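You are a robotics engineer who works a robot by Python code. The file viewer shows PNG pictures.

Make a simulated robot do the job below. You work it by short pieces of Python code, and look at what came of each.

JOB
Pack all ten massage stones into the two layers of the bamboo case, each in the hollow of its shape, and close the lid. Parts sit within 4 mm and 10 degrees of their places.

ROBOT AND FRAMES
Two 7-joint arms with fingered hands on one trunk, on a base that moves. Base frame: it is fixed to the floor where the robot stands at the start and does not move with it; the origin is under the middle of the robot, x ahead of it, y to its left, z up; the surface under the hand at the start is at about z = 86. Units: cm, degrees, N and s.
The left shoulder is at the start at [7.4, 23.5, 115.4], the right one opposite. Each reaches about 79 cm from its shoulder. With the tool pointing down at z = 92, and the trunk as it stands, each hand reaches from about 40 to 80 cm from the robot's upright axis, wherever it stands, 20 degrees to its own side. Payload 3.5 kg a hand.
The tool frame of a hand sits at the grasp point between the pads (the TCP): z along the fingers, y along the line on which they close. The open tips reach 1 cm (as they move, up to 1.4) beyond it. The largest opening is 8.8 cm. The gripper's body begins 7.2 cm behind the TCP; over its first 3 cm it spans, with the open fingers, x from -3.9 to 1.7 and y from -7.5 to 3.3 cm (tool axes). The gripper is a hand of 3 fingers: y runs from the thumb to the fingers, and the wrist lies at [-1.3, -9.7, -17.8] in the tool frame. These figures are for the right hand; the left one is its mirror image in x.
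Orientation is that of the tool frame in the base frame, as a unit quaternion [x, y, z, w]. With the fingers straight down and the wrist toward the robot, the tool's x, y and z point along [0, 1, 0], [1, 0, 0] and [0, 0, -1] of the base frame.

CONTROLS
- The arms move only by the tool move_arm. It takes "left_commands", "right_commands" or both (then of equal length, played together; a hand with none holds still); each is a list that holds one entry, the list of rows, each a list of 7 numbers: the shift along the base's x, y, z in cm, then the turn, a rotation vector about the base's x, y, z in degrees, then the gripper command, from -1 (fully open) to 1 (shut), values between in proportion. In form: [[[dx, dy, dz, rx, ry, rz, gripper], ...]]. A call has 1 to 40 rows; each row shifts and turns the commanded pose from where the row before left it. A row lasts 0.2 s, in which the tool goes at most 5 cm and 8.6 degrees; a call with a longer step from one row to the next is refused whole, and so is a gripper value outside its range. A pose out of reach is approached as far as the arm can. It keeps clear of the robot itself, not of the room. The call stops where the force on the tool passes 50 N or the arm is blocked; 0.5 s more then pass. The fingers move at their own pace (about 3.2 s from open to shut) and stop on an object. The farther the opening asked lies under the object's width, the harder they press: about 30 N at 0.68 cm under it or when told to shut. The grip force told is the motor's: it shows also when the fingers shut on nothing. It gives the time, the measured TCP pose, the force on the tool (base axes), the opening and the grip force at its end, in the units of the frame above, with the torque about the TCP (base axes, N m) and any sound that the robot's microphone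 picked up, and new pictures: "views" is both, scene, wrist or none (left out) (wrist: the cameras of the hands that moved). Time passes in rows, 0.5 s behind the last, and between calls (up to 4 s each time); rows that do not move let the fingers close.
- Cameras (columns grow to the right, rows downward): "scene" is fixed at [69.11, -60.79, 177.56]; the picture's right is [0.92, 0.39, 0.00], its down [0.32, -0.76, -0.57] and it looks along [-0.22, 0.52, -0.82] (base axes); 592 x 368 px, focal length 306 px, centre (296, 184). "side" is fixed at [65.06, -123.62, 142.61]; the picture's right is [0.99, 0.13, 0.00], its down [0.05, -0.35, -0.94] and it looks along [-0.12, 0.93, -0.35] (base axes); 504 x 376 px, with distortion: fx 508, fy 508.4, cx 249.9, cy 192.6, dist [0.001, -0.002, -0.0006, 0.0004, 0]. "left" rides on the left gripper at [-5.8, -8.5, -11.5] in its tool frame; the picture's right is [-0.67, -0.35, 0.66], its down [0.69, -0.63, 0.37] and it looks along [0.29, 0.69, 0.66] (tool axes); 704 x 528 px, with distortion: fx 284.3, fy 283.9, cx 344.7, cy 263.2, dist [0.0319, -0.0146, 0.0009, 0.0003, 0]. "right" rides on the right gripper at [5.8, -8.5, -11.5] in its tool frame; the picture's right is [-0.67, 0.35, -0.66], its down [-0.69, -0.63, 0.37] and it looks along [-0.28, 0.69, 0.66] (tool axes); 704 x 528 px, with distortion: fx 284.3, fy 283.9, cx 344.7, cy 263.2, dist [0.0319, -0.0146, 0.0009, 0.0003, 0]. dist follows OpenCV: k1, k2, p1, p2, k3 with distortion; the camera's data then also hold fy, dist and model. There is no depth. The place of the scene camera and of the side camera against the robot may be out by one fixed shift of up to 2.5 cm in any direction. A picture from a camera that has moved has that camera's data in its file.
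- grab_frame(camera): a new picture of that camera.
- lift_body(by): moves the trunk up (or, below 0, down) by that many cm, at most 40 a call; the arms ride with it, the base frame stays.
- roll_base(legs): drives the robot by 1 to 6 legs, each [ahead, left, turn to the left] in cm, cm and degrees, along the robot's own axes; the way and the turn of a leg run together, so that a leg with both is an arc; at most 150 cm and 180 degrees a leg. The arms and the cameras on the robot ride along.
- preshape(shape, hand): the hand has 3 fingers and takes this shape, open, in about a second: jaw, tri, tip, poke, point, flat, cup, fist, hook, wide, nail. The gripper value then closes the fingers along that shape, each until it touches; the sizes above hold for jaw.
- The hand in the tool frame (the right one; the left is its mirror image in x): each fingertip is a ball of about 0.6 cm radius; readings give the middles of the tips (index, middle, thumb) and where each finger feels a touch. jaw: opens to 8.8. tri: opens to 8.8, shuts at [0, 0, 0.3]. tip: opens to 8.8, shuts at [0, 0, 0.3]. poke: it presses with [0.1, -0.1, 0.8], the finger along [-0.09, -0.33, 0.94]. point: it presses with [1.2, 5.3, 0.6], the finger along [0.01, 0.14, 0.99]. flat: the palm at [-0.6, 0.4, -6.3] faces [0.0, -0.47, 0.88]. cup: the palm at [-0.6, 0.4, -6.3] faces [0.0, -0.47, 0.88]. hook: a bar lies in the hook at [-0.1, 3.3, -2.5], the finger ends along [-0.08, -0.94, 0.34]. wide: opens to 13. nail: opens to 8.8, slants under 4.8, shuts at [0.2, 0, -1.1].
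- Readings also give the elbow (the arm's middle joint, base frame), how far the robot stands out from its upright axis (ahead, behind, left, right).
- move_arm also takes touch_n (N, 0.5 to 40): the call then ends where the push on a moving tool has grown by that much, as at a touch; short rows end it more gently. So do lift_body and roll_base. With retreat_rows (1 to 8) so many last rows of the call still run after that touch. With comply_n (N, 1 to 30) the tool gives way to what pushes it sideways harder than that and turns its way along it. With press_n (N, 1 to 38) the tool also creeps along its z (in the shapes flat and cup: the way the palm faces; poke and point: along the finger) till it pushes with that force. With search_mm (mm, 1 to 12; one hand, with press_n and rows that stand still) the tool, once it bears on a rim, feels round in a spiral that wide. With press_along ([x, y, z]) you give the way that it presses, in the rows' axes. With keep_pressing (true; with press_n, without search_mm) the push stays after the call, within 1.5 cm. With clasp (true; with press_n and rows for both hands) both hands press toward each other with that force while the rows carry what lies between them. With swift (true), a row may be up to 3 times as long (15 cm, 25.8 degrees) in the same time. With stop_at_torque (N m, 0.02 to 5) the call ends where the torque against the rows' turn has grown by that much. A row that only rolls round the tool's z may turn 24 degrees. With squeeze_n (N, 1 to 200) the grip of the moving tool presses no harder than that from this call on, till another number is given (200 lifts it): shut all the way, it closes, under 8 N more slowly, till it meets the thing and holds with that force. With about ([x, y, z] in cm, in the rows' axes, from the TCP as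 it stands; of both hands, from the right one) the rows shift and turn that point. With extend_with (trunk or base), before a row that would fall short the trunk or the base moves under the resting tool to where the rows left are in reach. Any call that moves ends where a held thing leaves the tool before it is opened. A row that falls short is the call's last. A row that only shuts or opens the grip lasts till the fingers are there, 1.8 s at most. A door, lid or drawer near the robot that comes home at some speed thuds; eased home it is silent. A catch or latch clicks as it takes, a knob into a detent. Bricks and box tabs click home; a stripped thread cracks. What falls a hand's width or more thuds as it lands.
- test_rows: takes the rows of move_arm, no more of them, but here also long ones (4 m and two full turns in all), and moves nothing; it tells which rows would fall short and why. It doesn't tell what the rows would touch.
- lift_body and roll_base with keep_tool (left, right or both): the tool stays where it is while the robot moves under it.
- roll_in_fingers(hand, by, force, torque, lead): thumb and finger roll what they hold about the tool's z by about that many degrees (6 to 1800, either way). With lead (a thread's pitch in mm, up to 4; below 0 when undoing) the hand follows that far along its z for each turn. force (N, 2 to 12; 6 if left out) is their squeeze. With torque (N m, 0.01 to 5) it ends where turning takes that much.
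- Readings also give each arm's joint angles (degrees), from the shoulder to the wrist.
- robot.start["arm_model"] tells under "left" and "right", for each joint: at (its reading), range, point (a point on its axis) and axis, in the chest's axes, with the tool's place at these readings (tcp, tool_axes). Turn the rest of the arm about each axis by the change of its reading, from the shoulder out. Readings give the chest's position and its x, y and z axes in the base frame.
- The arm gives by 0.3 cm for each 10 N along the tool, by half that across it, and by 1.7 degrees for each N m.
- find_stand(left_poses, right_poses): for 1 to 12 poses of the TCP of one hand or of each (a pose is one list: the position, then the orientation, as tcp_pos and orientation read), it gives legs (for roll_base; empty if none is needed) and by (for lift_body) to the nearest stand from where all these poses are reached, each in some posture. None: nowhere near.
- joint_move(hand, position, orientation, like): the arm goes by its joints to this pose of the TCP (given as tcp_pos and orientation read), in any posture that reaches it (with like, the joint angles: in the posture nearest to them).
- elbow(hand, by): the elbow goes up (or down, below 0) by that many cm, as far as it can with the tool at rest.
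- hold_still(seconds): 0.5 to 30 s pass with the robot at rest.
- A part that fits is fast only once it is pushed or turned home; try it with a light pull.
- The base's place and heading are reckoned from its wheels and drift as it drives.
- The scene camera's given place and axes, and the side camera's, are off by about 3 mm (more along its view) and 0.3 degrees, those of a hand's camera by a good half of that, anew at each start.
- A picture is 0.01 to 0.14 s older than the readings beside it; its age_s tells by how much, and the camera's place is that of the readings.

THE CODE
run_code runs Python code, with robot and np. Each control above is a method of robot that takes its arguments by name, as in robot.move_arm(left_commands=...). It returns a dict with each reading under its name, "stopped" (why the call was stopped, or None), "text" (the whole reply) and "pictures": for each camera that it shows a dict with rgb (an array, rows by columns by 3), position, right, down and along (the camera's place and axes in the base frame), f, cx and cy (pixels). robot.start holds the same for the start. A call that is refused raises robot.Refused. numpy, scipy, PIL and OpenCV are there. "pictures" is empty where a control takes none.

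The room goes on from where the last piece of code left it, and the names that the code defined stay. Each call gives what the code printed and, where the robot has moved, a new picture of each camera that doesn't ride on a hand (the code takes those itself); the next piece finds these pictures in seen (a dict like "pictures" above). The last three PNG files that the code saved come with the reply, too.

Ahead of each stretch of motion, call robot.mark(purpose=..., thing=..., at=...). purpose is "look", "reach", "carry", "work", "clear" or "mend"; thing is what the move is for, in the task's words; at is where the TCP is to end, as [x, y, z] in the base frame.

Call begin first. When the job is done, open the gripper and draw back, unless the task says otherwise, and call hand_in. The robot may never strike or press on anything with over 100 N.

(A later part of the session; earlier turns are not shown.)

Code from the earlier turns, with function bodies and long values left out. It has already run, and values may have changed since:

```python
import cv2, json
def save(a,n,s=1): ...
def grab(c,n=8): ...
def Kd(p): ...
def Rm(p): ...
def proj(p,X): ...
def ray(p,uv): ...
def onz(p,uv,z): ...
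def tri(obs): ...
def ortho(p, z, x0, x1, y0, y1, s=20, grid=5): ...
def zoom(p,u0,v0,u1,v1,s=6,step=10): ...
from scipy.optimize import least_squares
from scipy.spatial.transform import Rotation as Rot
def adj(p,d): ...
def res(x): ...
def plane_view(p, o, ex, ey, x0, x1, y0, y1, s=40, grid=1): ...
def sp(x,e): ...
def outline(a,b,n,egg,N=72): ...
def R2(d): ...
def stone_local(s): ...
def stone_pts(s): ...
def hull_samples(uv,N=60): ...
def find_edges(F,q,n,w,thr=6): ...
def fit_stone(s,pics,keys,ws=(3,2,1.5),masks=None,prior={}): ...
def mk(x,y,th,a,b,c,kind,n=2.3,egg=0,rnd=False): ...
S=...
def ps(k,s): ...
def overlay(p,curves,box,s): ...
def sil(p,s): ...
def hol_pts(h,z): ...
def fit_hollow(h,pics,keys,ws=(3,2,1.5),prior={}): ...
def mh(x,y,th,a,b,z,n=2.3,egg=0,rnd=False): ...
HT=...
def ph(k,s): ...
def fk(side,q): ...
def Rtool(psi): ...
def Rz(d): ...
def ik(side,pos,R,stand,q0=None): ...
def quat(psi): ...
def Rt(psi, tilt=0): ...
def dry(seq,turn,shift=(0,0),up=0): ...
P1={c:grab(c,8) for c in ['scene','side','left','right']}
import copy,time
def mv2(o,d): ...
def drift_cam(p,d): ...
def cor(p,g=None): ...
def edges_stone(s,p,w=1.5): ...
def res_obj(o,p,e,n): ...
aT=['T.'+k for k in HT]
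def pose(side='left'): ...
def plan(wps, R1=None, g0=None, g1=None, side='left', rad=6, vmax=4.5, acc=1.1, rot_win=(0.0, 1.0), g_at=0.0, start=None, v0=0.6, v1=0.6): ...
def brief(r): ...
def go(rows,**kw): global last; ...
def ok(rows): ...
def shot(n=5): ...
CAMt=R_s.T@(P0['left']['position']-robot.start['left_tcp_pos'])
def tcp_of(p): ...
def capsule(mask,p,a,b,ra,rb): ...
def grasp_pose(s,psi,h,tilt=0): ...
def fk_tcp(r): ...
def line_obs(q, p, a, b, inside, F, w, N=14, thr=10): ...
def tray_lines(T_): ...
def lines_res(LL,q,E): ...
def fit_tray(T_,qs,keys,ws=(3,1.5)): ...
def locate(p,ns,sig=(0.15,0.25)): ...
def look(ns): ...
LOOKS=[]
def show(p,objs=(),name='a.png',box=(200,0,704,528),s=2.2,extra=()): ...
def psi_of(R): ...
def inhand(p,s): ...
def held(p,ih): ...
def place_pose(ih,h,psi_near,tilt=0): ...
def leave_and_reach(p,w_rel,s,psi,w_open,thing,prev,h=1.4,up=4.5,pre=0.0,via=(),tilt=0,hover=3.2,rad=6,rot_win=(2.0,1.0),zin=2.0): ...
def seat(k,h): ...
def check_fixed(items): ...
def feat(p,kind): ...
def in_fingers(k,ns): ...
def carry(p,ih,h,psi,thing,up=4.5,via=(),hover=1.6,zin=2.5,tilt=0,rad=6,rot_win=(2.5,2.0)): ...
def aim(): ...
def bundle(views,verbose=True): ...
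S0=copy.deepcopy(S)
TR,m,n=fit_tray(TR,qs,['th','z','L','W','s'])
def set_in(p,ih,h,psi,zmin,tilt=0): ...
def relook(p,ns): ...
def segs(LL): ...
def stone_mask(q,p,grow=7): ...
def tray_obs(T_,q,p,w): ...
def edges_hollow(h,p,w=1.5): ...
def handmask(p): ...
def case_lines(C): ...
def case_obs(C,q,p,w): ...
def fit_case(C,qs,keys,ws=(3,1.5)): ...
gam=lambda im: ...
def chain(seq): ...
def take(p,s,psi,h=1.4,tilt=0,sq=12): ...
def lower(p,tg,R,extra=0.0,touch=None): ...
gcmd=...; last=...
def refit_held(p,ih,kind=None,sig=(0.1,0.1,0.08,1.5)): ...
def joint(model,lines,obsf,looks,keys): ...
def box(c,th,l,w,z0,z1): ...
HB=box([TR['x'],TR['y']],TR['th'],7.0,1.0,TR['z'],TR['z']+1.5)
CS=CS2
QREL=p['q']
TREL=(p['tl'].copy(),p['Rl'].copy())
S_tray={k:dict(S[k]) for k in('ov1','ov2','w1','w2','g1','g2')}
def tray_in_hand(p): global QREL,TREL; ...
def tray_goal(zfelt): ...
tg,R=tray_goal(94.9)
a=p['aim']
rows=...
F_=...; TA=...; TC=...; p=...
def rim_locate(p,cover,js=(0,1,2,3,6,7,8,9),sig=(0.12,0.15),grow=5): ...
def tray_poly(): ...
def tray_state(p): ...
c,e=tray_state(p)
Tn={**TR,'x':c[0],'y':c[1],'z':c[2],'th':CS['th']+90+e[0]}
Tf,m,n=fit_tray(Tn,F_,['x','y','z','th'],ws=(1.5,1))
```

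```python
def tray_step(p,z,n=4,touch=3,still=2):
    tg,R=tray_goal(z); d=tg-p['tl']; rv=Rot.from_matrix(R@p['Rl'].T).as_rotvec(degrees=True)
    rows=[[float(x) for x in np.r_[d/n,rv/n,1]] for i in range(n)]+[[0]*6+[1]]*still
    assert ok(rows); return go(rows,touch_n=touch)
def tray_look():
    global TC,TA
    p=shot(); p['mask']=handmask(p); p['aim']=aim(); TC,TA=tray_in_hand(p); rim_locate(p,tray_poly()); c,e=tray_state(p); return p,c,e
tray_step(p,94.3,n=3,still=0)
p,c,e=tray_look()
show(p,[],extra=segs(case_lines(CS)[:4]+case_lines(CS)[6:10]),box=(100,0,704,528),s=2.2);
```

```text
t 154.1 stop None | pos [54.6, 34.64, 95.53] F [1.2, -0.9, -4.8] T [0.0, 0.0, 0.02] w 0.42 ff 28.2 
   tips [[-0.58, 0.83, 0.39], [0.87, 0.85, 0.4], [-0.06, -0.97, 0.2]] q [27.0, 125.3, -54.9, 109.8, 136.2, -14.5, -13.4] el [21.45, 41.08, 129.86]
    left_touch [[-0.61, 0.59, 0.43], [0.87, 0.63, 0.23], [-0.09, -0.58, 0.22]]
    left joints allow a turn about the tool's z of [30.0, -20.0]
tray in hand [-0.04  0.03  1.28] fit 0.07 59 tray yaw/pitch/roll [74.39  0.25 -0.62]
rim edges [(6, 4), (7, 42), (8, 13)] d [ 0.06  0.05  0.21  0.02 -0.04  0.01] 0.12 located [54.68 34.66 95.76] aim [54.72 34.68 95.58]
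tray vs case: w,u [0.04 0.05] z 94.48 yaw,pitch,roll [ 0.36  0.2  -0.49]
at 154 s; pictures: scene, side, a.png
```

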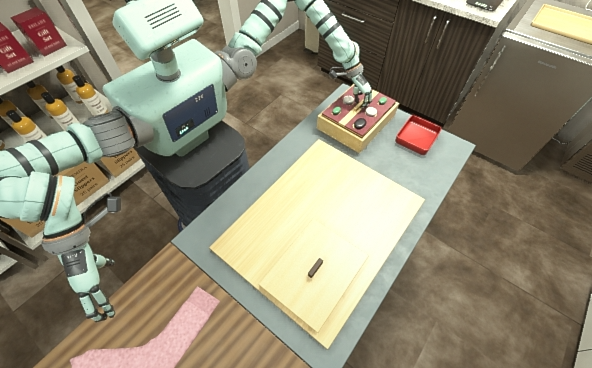

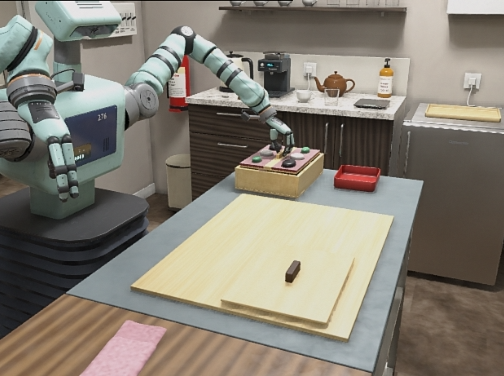

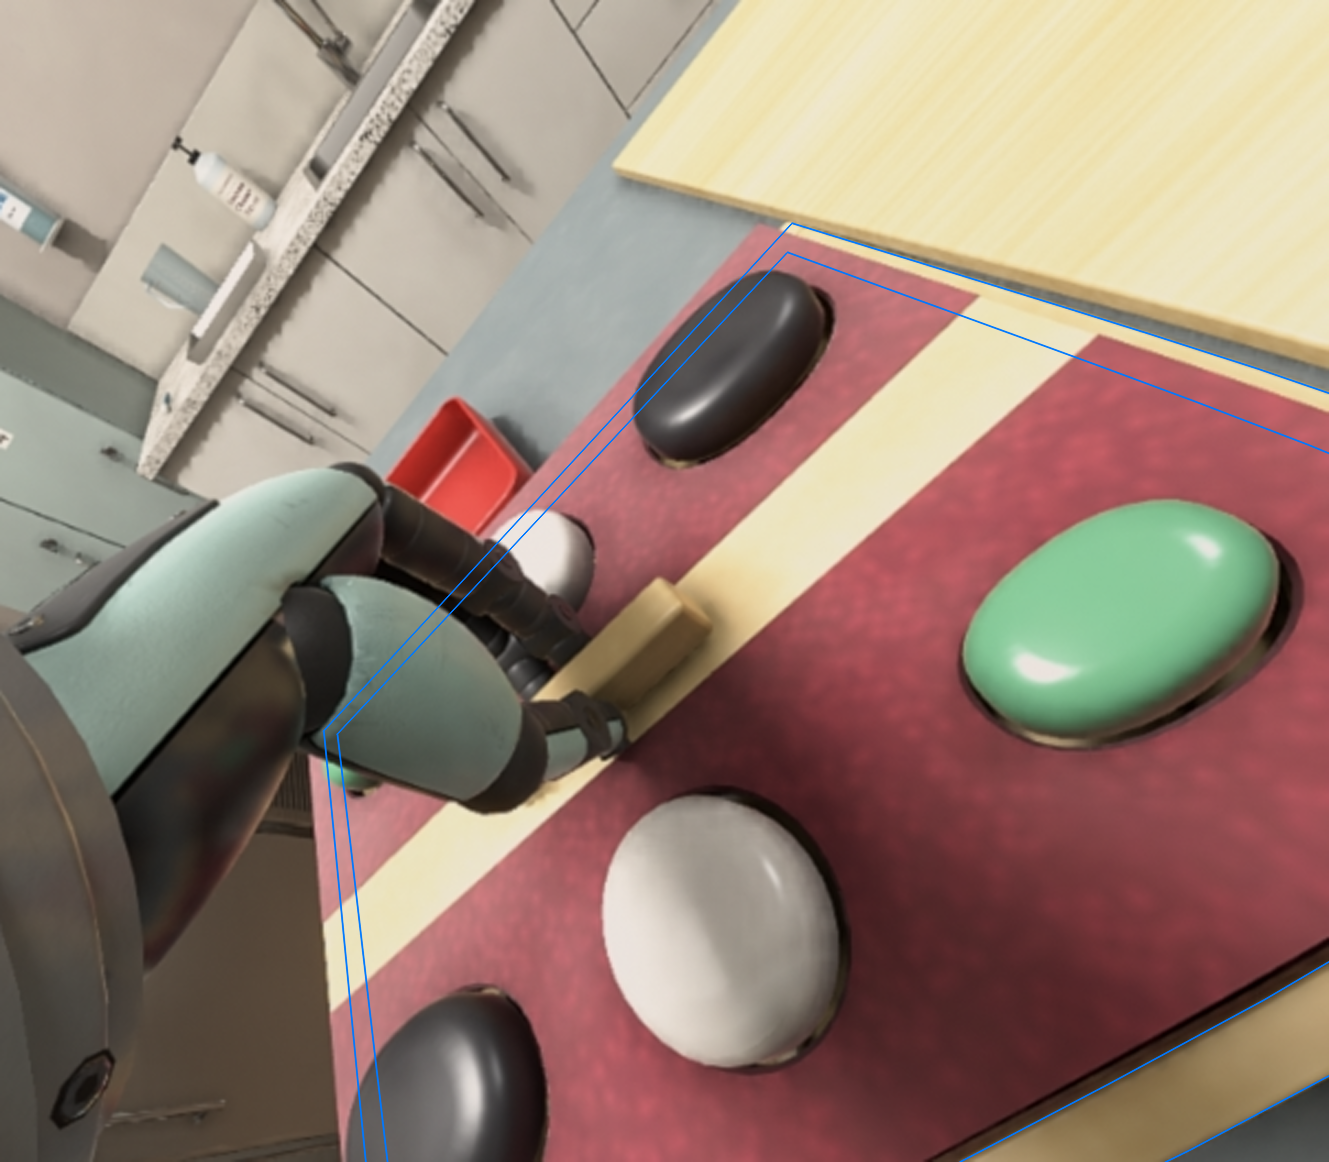

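```python
TA0=TA.copy()
r=tray_step(p,93.2,n=5,still=0)
p,c,e=tray_look(); slip=np.degrees(Rot.from_matrix(TA@TA0.T).magnitude()); print('slip',slip)
if r['stopped'] is None and slip<0.9:
    tg,R=tray_goal(90.55); d=tg-p['tl']; rv=Rot.from_matrix(R@p['Rl'].T).as_rotvec(degrees=True)
    f=np.array([0.4,0.45,0.45,0.4,0.3,0.2,0.15,0.12,0.1,0.08]); f/=f.sum()
    rows=[[float(x) for x in np.r_[d*k,rv*k,1]] for k in f]+[[0]*6+[1]]*2
    if ok(rows): go(rows,touch_n=7); p,c,e=tray_look()
show(p,[],extra=segs(case_lines(CS)[:4]+case_lines(CS)[6:10]),box=(100,0,704,528),s=2.2);
```

```text
t 155.6 stop None | pos [54.58, 34.59, 94.19] F [-0.9, 0.2, -6.2] T [-0.01, 0.01, 0.02] w 0.42 ff 28.3 
   tips [[-0.58, 0.83, 0.39], [0.87, 0.85, 0.4], [-0.06, -0.97, 0.2]] q [24.1, 123.8, -53.2, 109.3, 133.3, -13.4, -12.1] el [21.91, 41.49, 129.08]
    left_touch [[-0.62, 0.65, 0.42], [0.82, 0.6, 0.23], [-0.09, -0.58, 0.28]]
    left joints allow a turn about the tool's z of [30.0, 0.0]
tray in hand [-0.25 -0.06  1.12] fit 0.19 73 tray yaw/pitch/roll [74.17 -0.96 -0.35]
rim edges [(0, 31), (1, 33), (6, 2), (7, 41), (8, 12)] d [ 0.11 -0.01  0.01  0.07 -0.02  0.  ] 0.09 located [54.68 34.53 94.21] aim [54.67 34.63 94.27]
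tray vs case: w,u [-0.04 -0.27] z 93.09 yaw,pitch,roll [ 0.07 -0.93 -0.26]
slip 0.9546407601491785
at 156 s; pictures: scene, side, a.png
```

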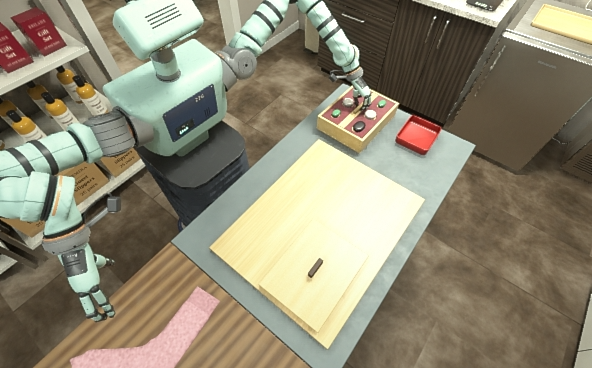

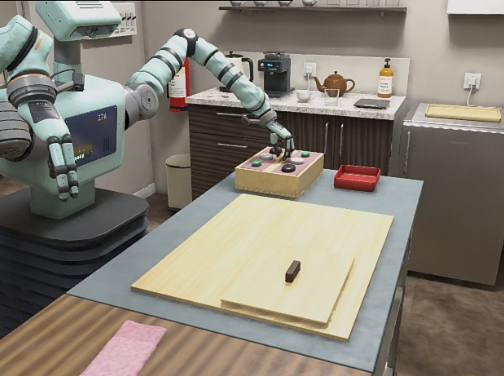

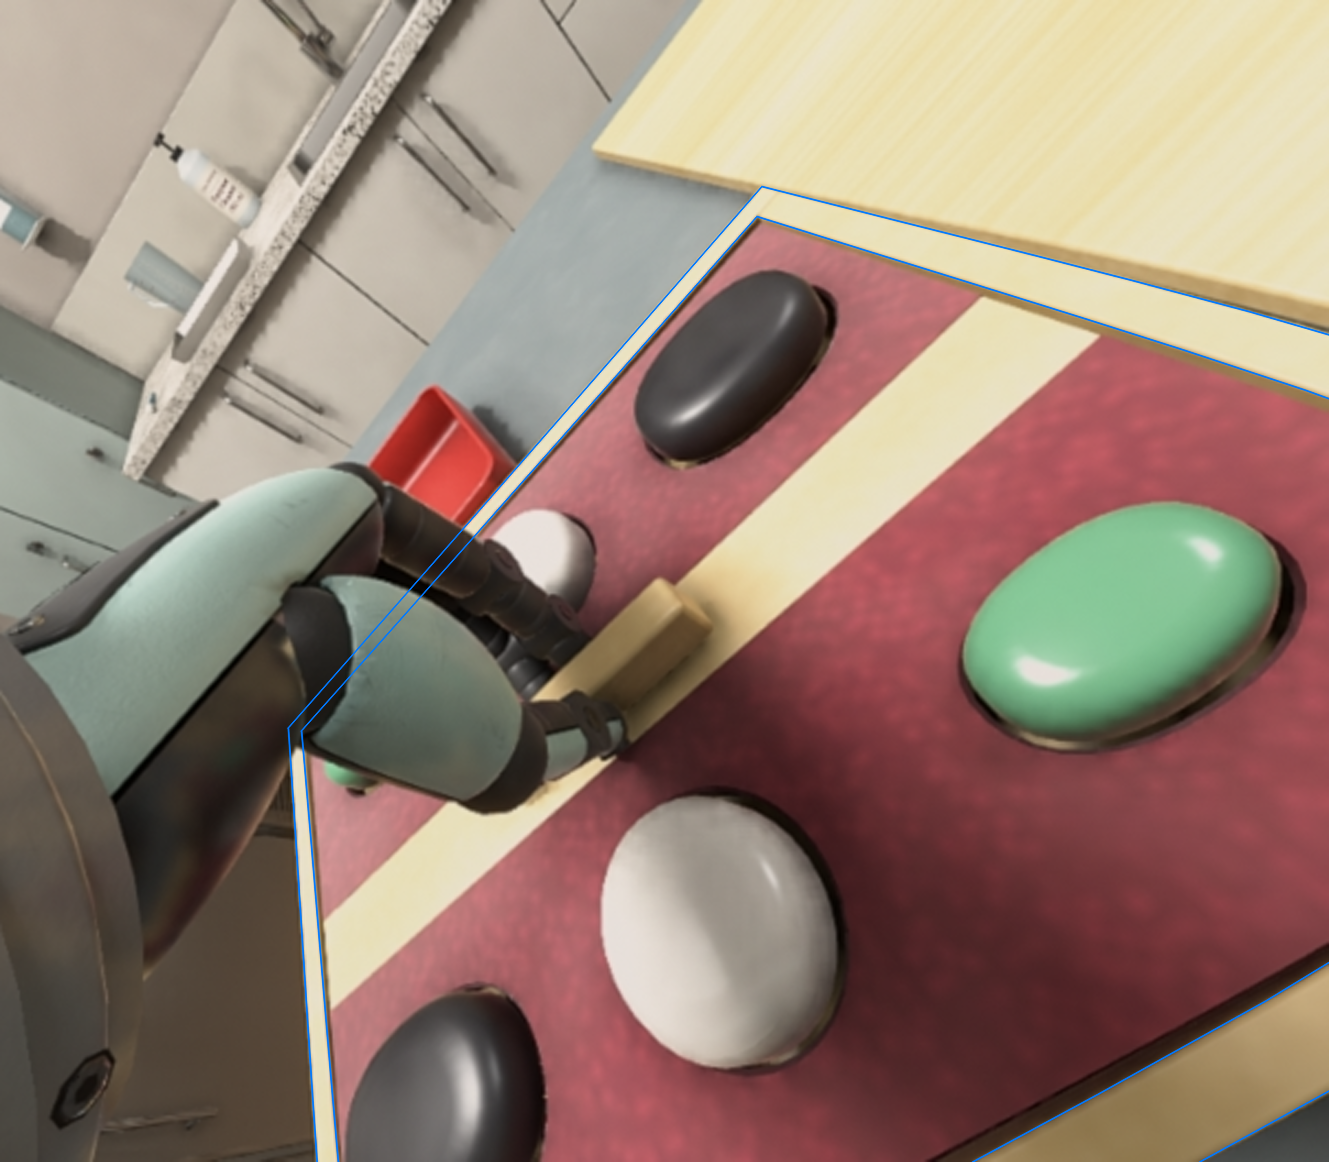

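```python
rows=[[0,0.005,-k,0,0,0,1] for k in [0.35,0.45,0.45,0.35,0.25,0.18,0.14,0.12,0.1,0.08]]+[[0]*6+[1]]*2
if ok(rows): go(rows,touch_n=8)
p=shot(); p['mask']=handmask(p); p['aim']=aim(); rim_locate(p,None,js=(0,1,2,3,6,7,8))
show(p,[],extra=segs(case_lines(CS)[:4]+case_lines(CS)[6:10]),box=(100,0,704,528),s=2.2);
```

```text
t 158.2 stop None | pos [54.62, 34.69, 91.93] F [0.9, 0.7, -4.2] T [0.0, -0.05, -0.01] w 0.42 ff 28.2 
   tips [[-0.71, 0.89, 0.37], [0.87, 0.85, 0.4], [-0.06, -0.97, 0.2]] q [19.3, 121.1, -50.7, 108.6, 127.9, -10.0, -9.8] el [22.77, 41.82, 127.94]
    left_mean force [0.66, 0.57, -4.88]
    left_touch [[-0.72, 0.62, 0.35], [0.78, 0.69, 0.32], [-0.08, -0.54, 0.16]]
    right_mean force [0.21, -0.01, -0.26]
    left joints allow a turn about the tool's z of [0.0, 0.0]
rim edges [(0, 28), (1, 23), (2, 30), (3, 28), (8, 9)] d [-0.03 -0.16  0.17 -0.04 -0.    0.03] 0.21 located [54.47 34.63 91.98] aim [54.65 34.74 91.8 ]
at 158 s; pictures: scene, side, a.png
```

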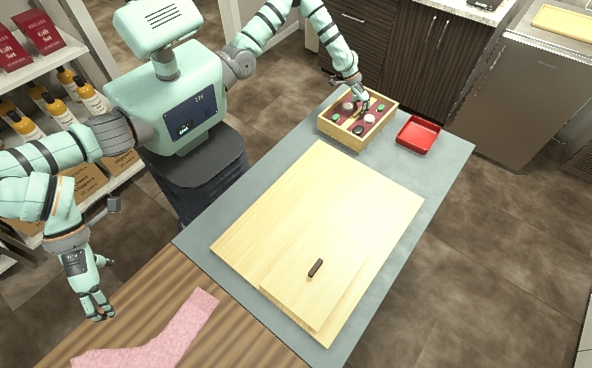

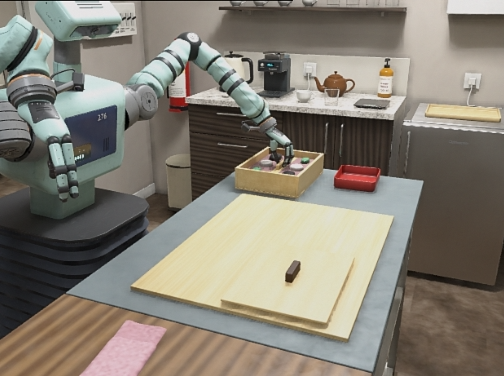

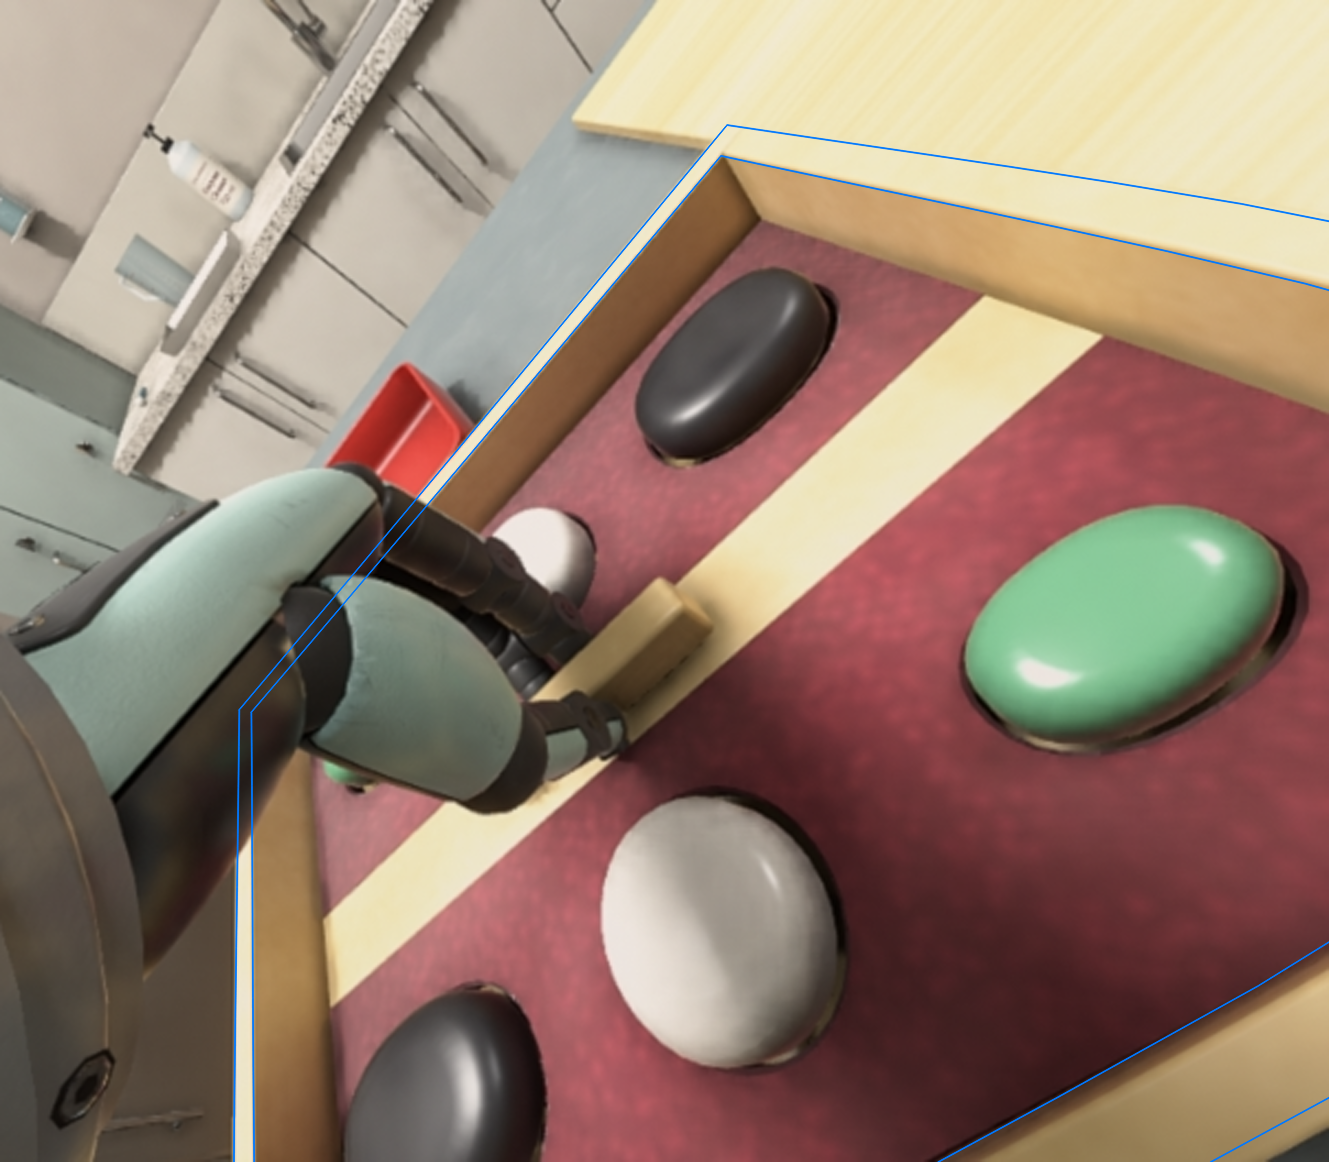

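```python
rows=[[0.02,-0.01,-0.09,0,0,0,1]]*4+[[0]*6+[1]]*2
go(rows,touch_n=8)
p=shot(); p['mask']=handmask(p); p['aim']=aim(); rim_locate(p,None,js=(0,1,2,3,8,9))
TC,TA=tray_in_hand(p); c,e=tray_state(p)
# ledge height from a stored picture
q=relook(LOOKS[35],['case'])['q']; uC=np.r_[R2(CS['th'])[:,1],0]; wC=np.r_[R2(CS['th'])[:,0],0]; cC=np.array([CS['x'],CS['y'],0])
save(plane_view(q,cC-uC*(CS['L']-CS['t']-CS['lw']),-wC,[0,0,-1],-5,11,-93,-86,70),'b.png')
```

```text
t 159.6 stop stopped in row 4 (left hand): the force on the tool changed by as much as was asked; the commanded pose now lies on the row's line, as far along as the tool got | pos [54.64, 34.69, 91.92] F [-0.2, 0.8, -3.8] T [0.02, -0.02, 0.04] w 0.44 ff 28.4 
   tips [[-0.71, 0.89, 0.37], [0.87, 0.85, 0.4], [-0.06, -0.97, 0.2]] q [19.3, 120.9, -50.7, 108.3, 127.9, -10.2, -9.7] el [22.56, 41.76, 127.62]
    left_touch [[-0.74, 0.6, 0.42], [0.82, 0.55, 0.23], [-0.19, -0.6, 0.22]]
    left joints allow a turn about the tool's z of [0.0, 0.0]
    stopped in row 4 (left hand) the force on the tool changed by as much as was asked; the commanded pose now lies on the row's line, as far along as the tool got
rim edges [(0, 28), (1, 24), (2, 30), (3, 27), (8, 10), (9, 37)] d [ 0.05 -0.15  0.16  0.    0.05 -0.03] 0.21 located [54.56 34.64 91.94] aim [54.65 34.74 91.8 ]
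tray in hand [ 0.16 -0.15  1.  ] fit 0.16 61 tray yaw/pitch/roll [72.73  0.71  1.31]
tray vs case: w,u [-0.27  0.21] z 90.94 yaw,pitch,roll [-1.31  0.89  1.25]
located [57.15 27.97 91.72] [-0.02 -0.03 -0.05  0.07 -0.1  -0.08] 0.18 79
at 160 s; pictures: scene, side, b.png
```

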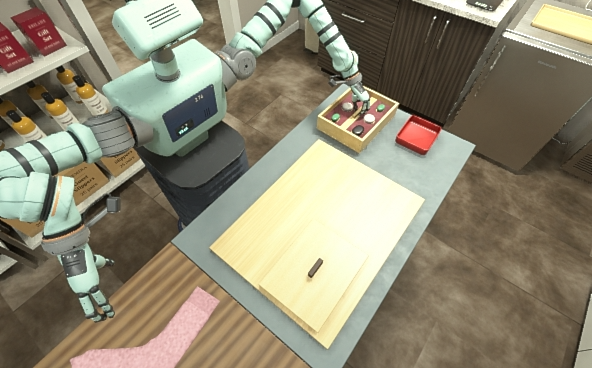

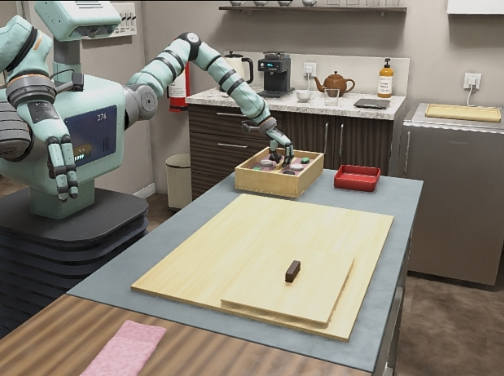

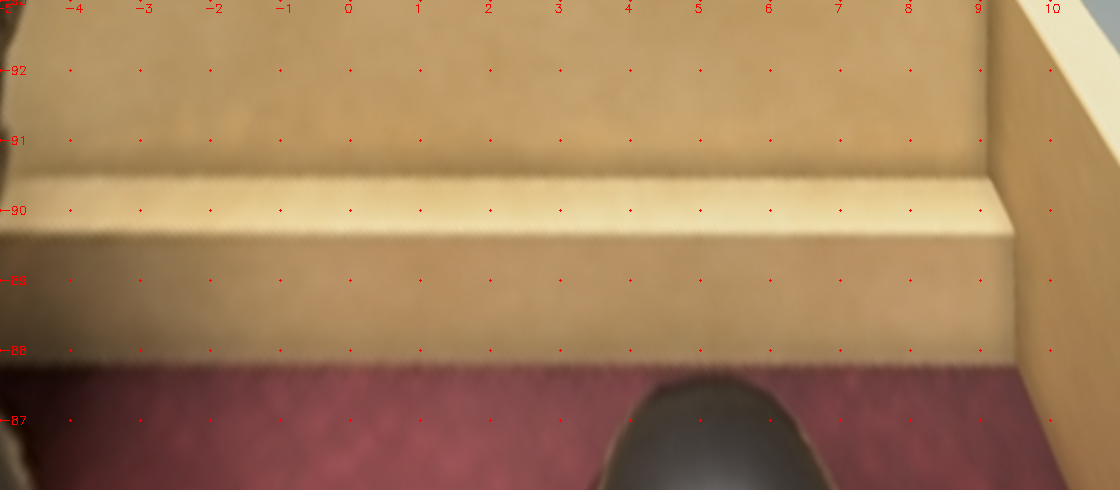

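```python
robot.mark(purpose='clear',thing='upper layer of the case',at=(p['aim']+[0,0,5]).tolist())
go([[0,0,-0.08,0,0,0,1],[0]*6+[gcmd(1.9)]])
a=aim(); rows=plan([a+[0,0,5]],None,start=(a,pose()[1]),v1=1.5)
if last['left_gripper_width']>1.3 and ok(rows): go(rows)
p=shot(); p['mask']=handmask(p); p['aim']=aim(); rim_locate(p,None,js=(0,1,2,3,6,7,8,9))
TR0=dict(TR); HT0=copy.deepcopy(HT)
def to_case(o,T_):
    d=T_['th']-TR0['th']; xy=R2(d)@[o['x']-TR0['x'],o['y']-TR0['y']]+[T_['x'],T_['y']]; o={**o,'x':xy[0],'y':xy[1],'th':o['th']+d}
    o['z0' if 'kind' in o else 'z']+=T_['z']-TR0['z']; return o
TRc={**TR0,'x':CS['x'],'y':CS['y'],'th':CS['th']+90,'z':90.62}
for k in S_tray: S[k]=to_case(S_tray[k],TRc)
ptop=p
show(p,[S[k] for k in S_tray],extra=segs(tray_lines(TRc)),box=(150,40,704,528),s=2.3);
```

```text
t 161.1 stop None | pos [54.66, 34.46, 91.86] F [1.8, -0.7, 3.6] T [0.01, 0.07, 0.01] w 2.12 ff 0.0 
   tips [[-0.62, 1.56, 0.29], [0.92, 1.59, 0.34], [-0.04, -1.75, 0.2]] q [18.6, 120.7, -50.0, 108.3, 127.2, -10.2, -9.0] el [22.74, 42.09, 127.67]
    left_touch [None, None, [-0.36, -1.87, 1.01]]
    left joints allow a turn about the tool's z of [0.0, 0.0]
t 162.8 stop None | pos [54.54, 34.71, 96.59] F [0.1, -0.6, 0.1] T [0.03, -0.01, -0.01] w 2.18 ff 0.2 
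   tips [[-0.62, 1.56, 0.29], [0.92, 1.59, 0.34], [0.03, -1.56, 0.16]] q [29.1, 126.1, -55.3, 109.3, 137.1, -17.6, -12.9] el [21.11, 41.14, 129.92]
    left joints allow a turn about the tool's z of [30.0, -20.0]
rim edges [(0, 32), (1, 34), (2, 32), (3, 35), (6, 7), (7, 43), (8, 16), (9, 36)] d [ 0.05 -0.07  0.01  0.11 -0.12 -0.07] 0.1 located [54.62 34.63 96.76] aim [54.62 34.78 96.74]
at 163 s; pictures: scene, side, a.png
```

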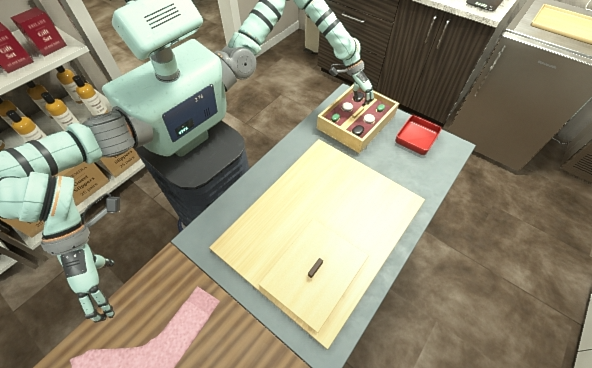

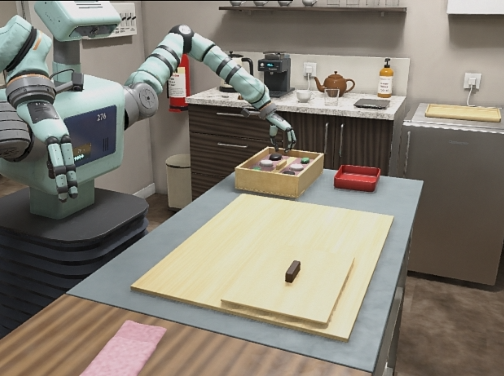

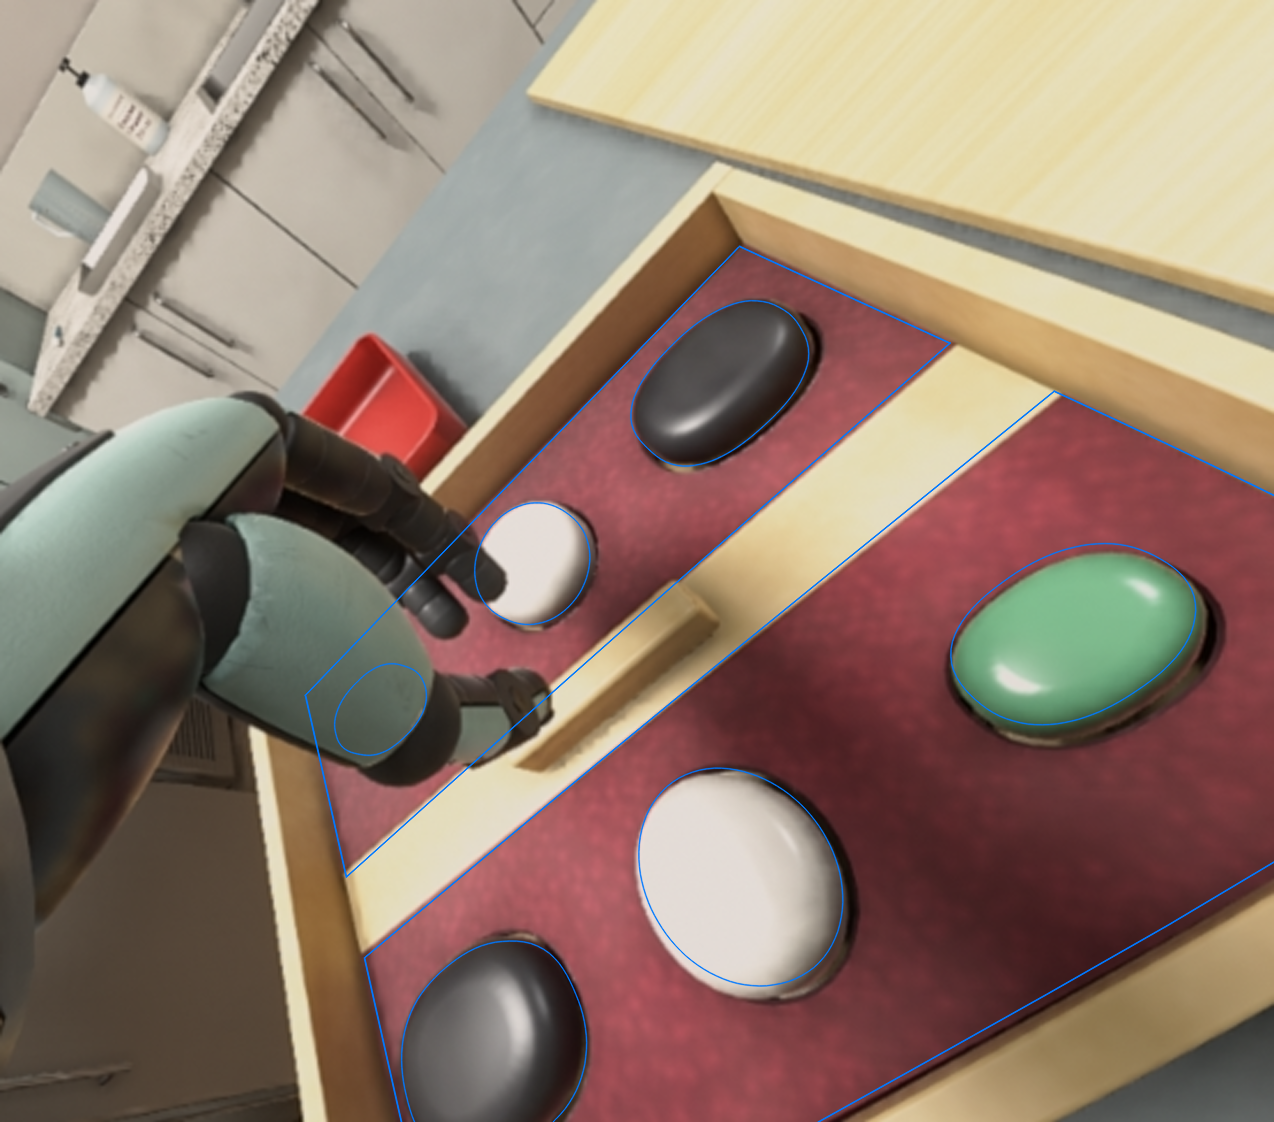

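```python
F_=[cor(grab(c,10)) for c in('scene','side')]
save(np.vstack([overlay(F_[0],[sil(F_[0],S[k]) for k in S_tray],(310,75,410,155),9),overlay(F_[1],[sil(F_[1],S[k]) for k in S_tray],(230,138,330,200),9)]),'b.png')
S_now=dict(S)
for k in S_tray: S[k]=S_tray[k]
for k in('big','egg','long','rnd'): S[k]={**S[k],**{j:S0[k][j] for j in('x','y','th','z0')}}
LQ=[LOOKS[i]['q'] for i in(11,12,23,43,44)]+[relook(LOOKS[4],['S.big','S.egg','S.long','tray'])['q'],relook(LOOKS[9],['S.long','S.rnd'])['q']]+[adj(cor(P1[c]),locate(P1[c],ns)[0]) for c,ns in(('left',aT+['S.egg']),('right',['T.oF','T.gF','T.wR','S.long','S.rnd','S.big']))]+F_
S.update(S_now)
def hbox(h): return np.concatenate(box([h['x'],h['y']],h['th']+90,h['l'],h['w'],h['z0'],h['z1'])[:2])
LH=dict(x=62.2,y=-30.3,th=-13.2,l=6.0,w=1.4,z0=88.0,z1=90.0)
for w in (5,3,1.5):
    E=[]
    for q in LQ:
        uv=proj(q,hbox(LH)); s_,n=hull_samples(uv,50); e,o=find_edges(feat(q,'black'),s_,n,w if q['name'] in('left','right') else 1.5)
        if o.sum()>10: E.append((q,e[o],n[o]))
    r=least_squares(lambda x:np.concatenate([(proj(q,hbox(dict(zip(LH,x))))@n.T).max(0)-(e*n).sum(1) for q,e,n in E]),list(LH.values()),loss='soft_l1',f_scale=0.4); LH=dict(zip(LH,map(float,r.x)))
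print({k:round(v,2) for k,v in LH.items()},np.median(np.abs(r.fun)),len(E))
def lid_curves(h,L=13.45,W=10.44,t=0.6):
    out=box([h['x'],h['y']],h['th']+90,h['l'],h['w'],h['z0'],h['z1'])
    for b in box([h['x'],h['y']],h['th']+90,2*L,2*W,h['z0']-t,h['z0'])[1:2]: out+=segs([(b[i],b[(i+1)%4]) for i in range(4)])
    return out
ims=[overlay(q,[proj(q,c) for c in lid_curves(LH)],bx,2.4) for q,bx in((LQ[0],(230,0,500,230)),(LQ[5],(220,0,490,230)),(LQ[8],(60,165,330,395)),(LQ[2],(410,0,680,230)))]
save(np.vstack([np.hstack(ims[:2]),np.hstack(ims[2:])]),'a.png')
```

```text
located [44.92 -5.1  91.84] [-0.01  0.1  -0.04  0.06 -0.02 -0.11] 0.19 86
located [ 47.8  -31.09  91.65] [ 0.1   0.06  0.02 -0.03  0.14  0.05] 0.13 86
{'x': 62.29, 'y': -30.65, 'th': -15.01, 'l': 5.78, 'w': 1.31, 'z0': 88.21, 'z1': 90.21} 0.2536251605649582 11
at 163 s; pictures: b.png, a.png
```

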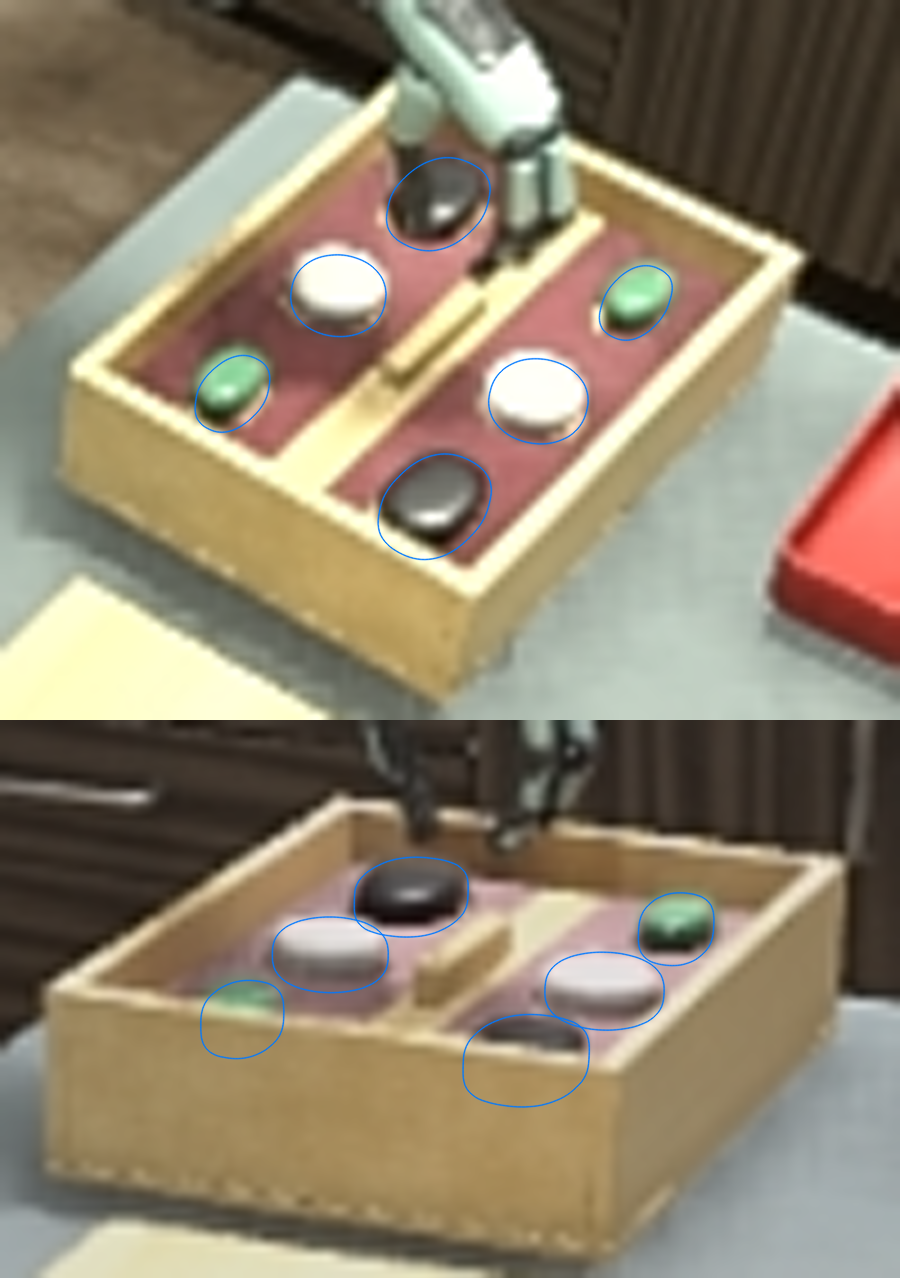

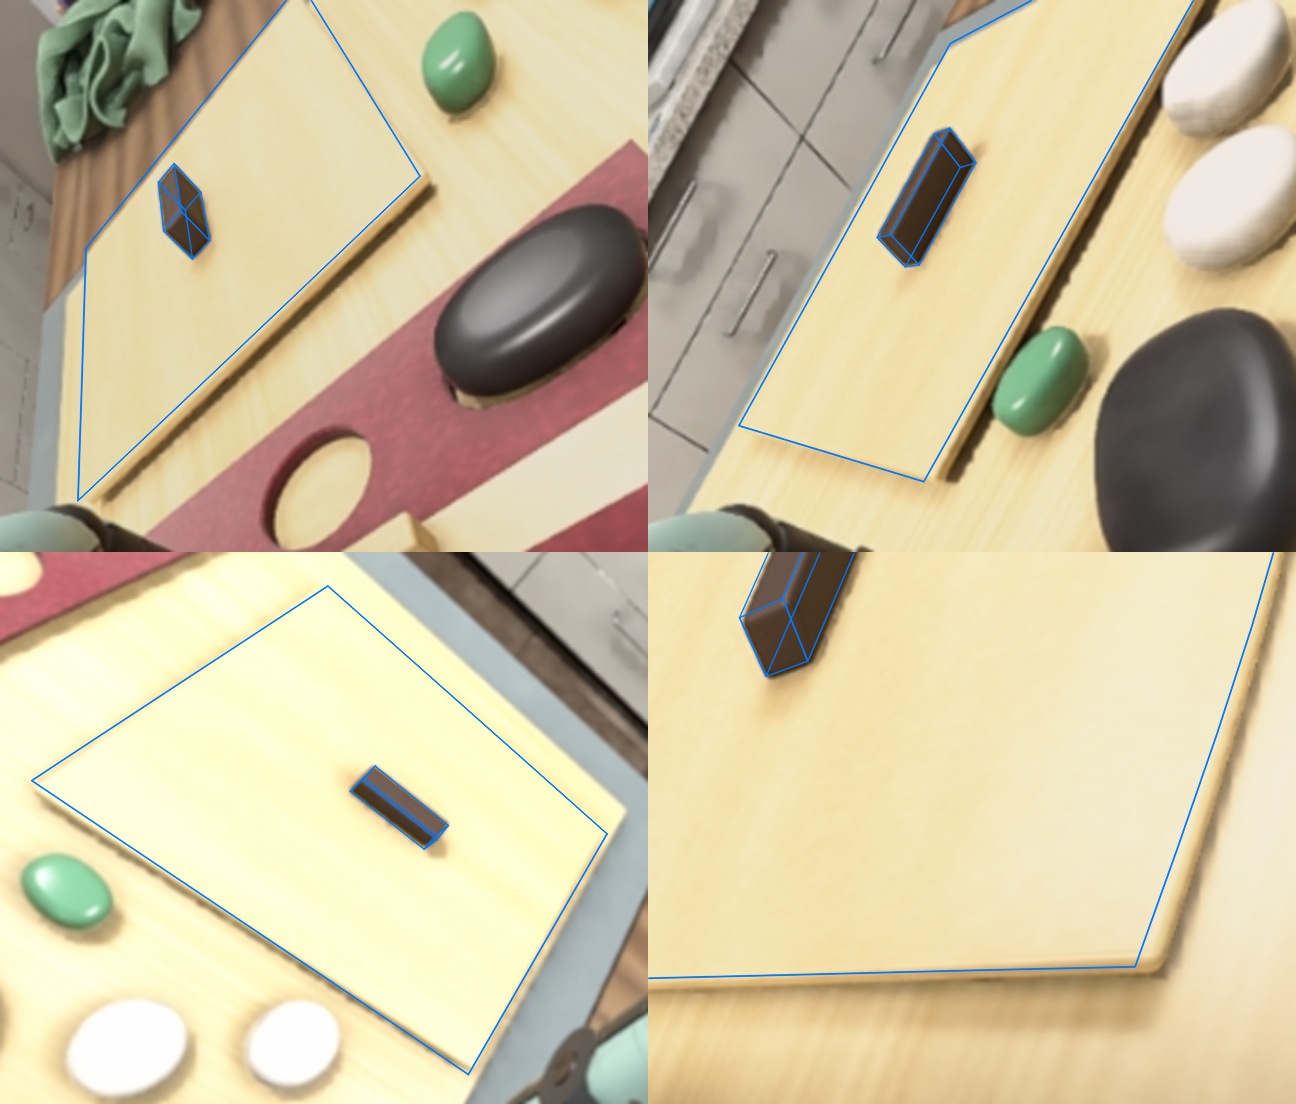

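```python
LH.update(x=62.25,y=-30.62,th=-13.5,z0=88.15,z1=90.2,l=6.0,w=1.4)
p=ptop
for TL in (0,-4,-8,-12):
    if chain([(p['aim']+[0,0,1],p['R']),([LH['x'],LH['y'],97],Rt(LH['th'],TL)),([LH['x']+0.6,LH['y']-0.6,89.3],Rt(LH['th'],TL)),([LH['x'],LH['y'],98],Rt(LH['th'],TL)),([CS['x'],CS['y'],99],Rt(CS['th'],TL)),([CS['x'],CS['y'],94.5],Rt(CS['th'],TL))]): break
print(TL)
R=Rt(LH['th'],TL); tg=np.array([LH['x'],LH['y'],89.25])-R@[0.06,-0.03,0.3]; a=p['aim']
rows=plan([[60,2,98],tg+[0,0,6.5],tg+[0,0,2.8]],R,g1=gcmd(2.7),start=(a,p['R']),rad=[15,5],rot_win=(1,2),v0=1.0)
if ok(rows):
    robot.mark(purpose='reach',thing='lid',at=tg.tolist()); go(rows)
    p=shot(); p['mask']=handmask(p); p['aim']=aim(); print(p['aim'],tcp_of(p)[0]); show(p,[],extra=lid_curves(LH),box=(100,0,704,528),s=2.2)
```

```text
0
t 168.1 stop None | pos [62.21, -30.77, 92.12] F [-0.1, -0.7, -0.4] T [-0.01, -0.03, -0.04] w 2.87 ff 0.0 
   tips [[-0.55, 2.0, 0.35], [0.91, 2.03, 0.37], [-0.1, -1.99, 0.25]] q [92.1, 3.1, -60.6, 35.1, 64.2, -80.0, 80.9] el [38.33, -2.06, 111.32]
    left joints allow a turn about the tool's z of [50.0, -10.0]
[ 62.26 -30.66  92.41] [ 62.11 -30.86  92.25]
at 168 s; pictures: scene, side, a.png
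```

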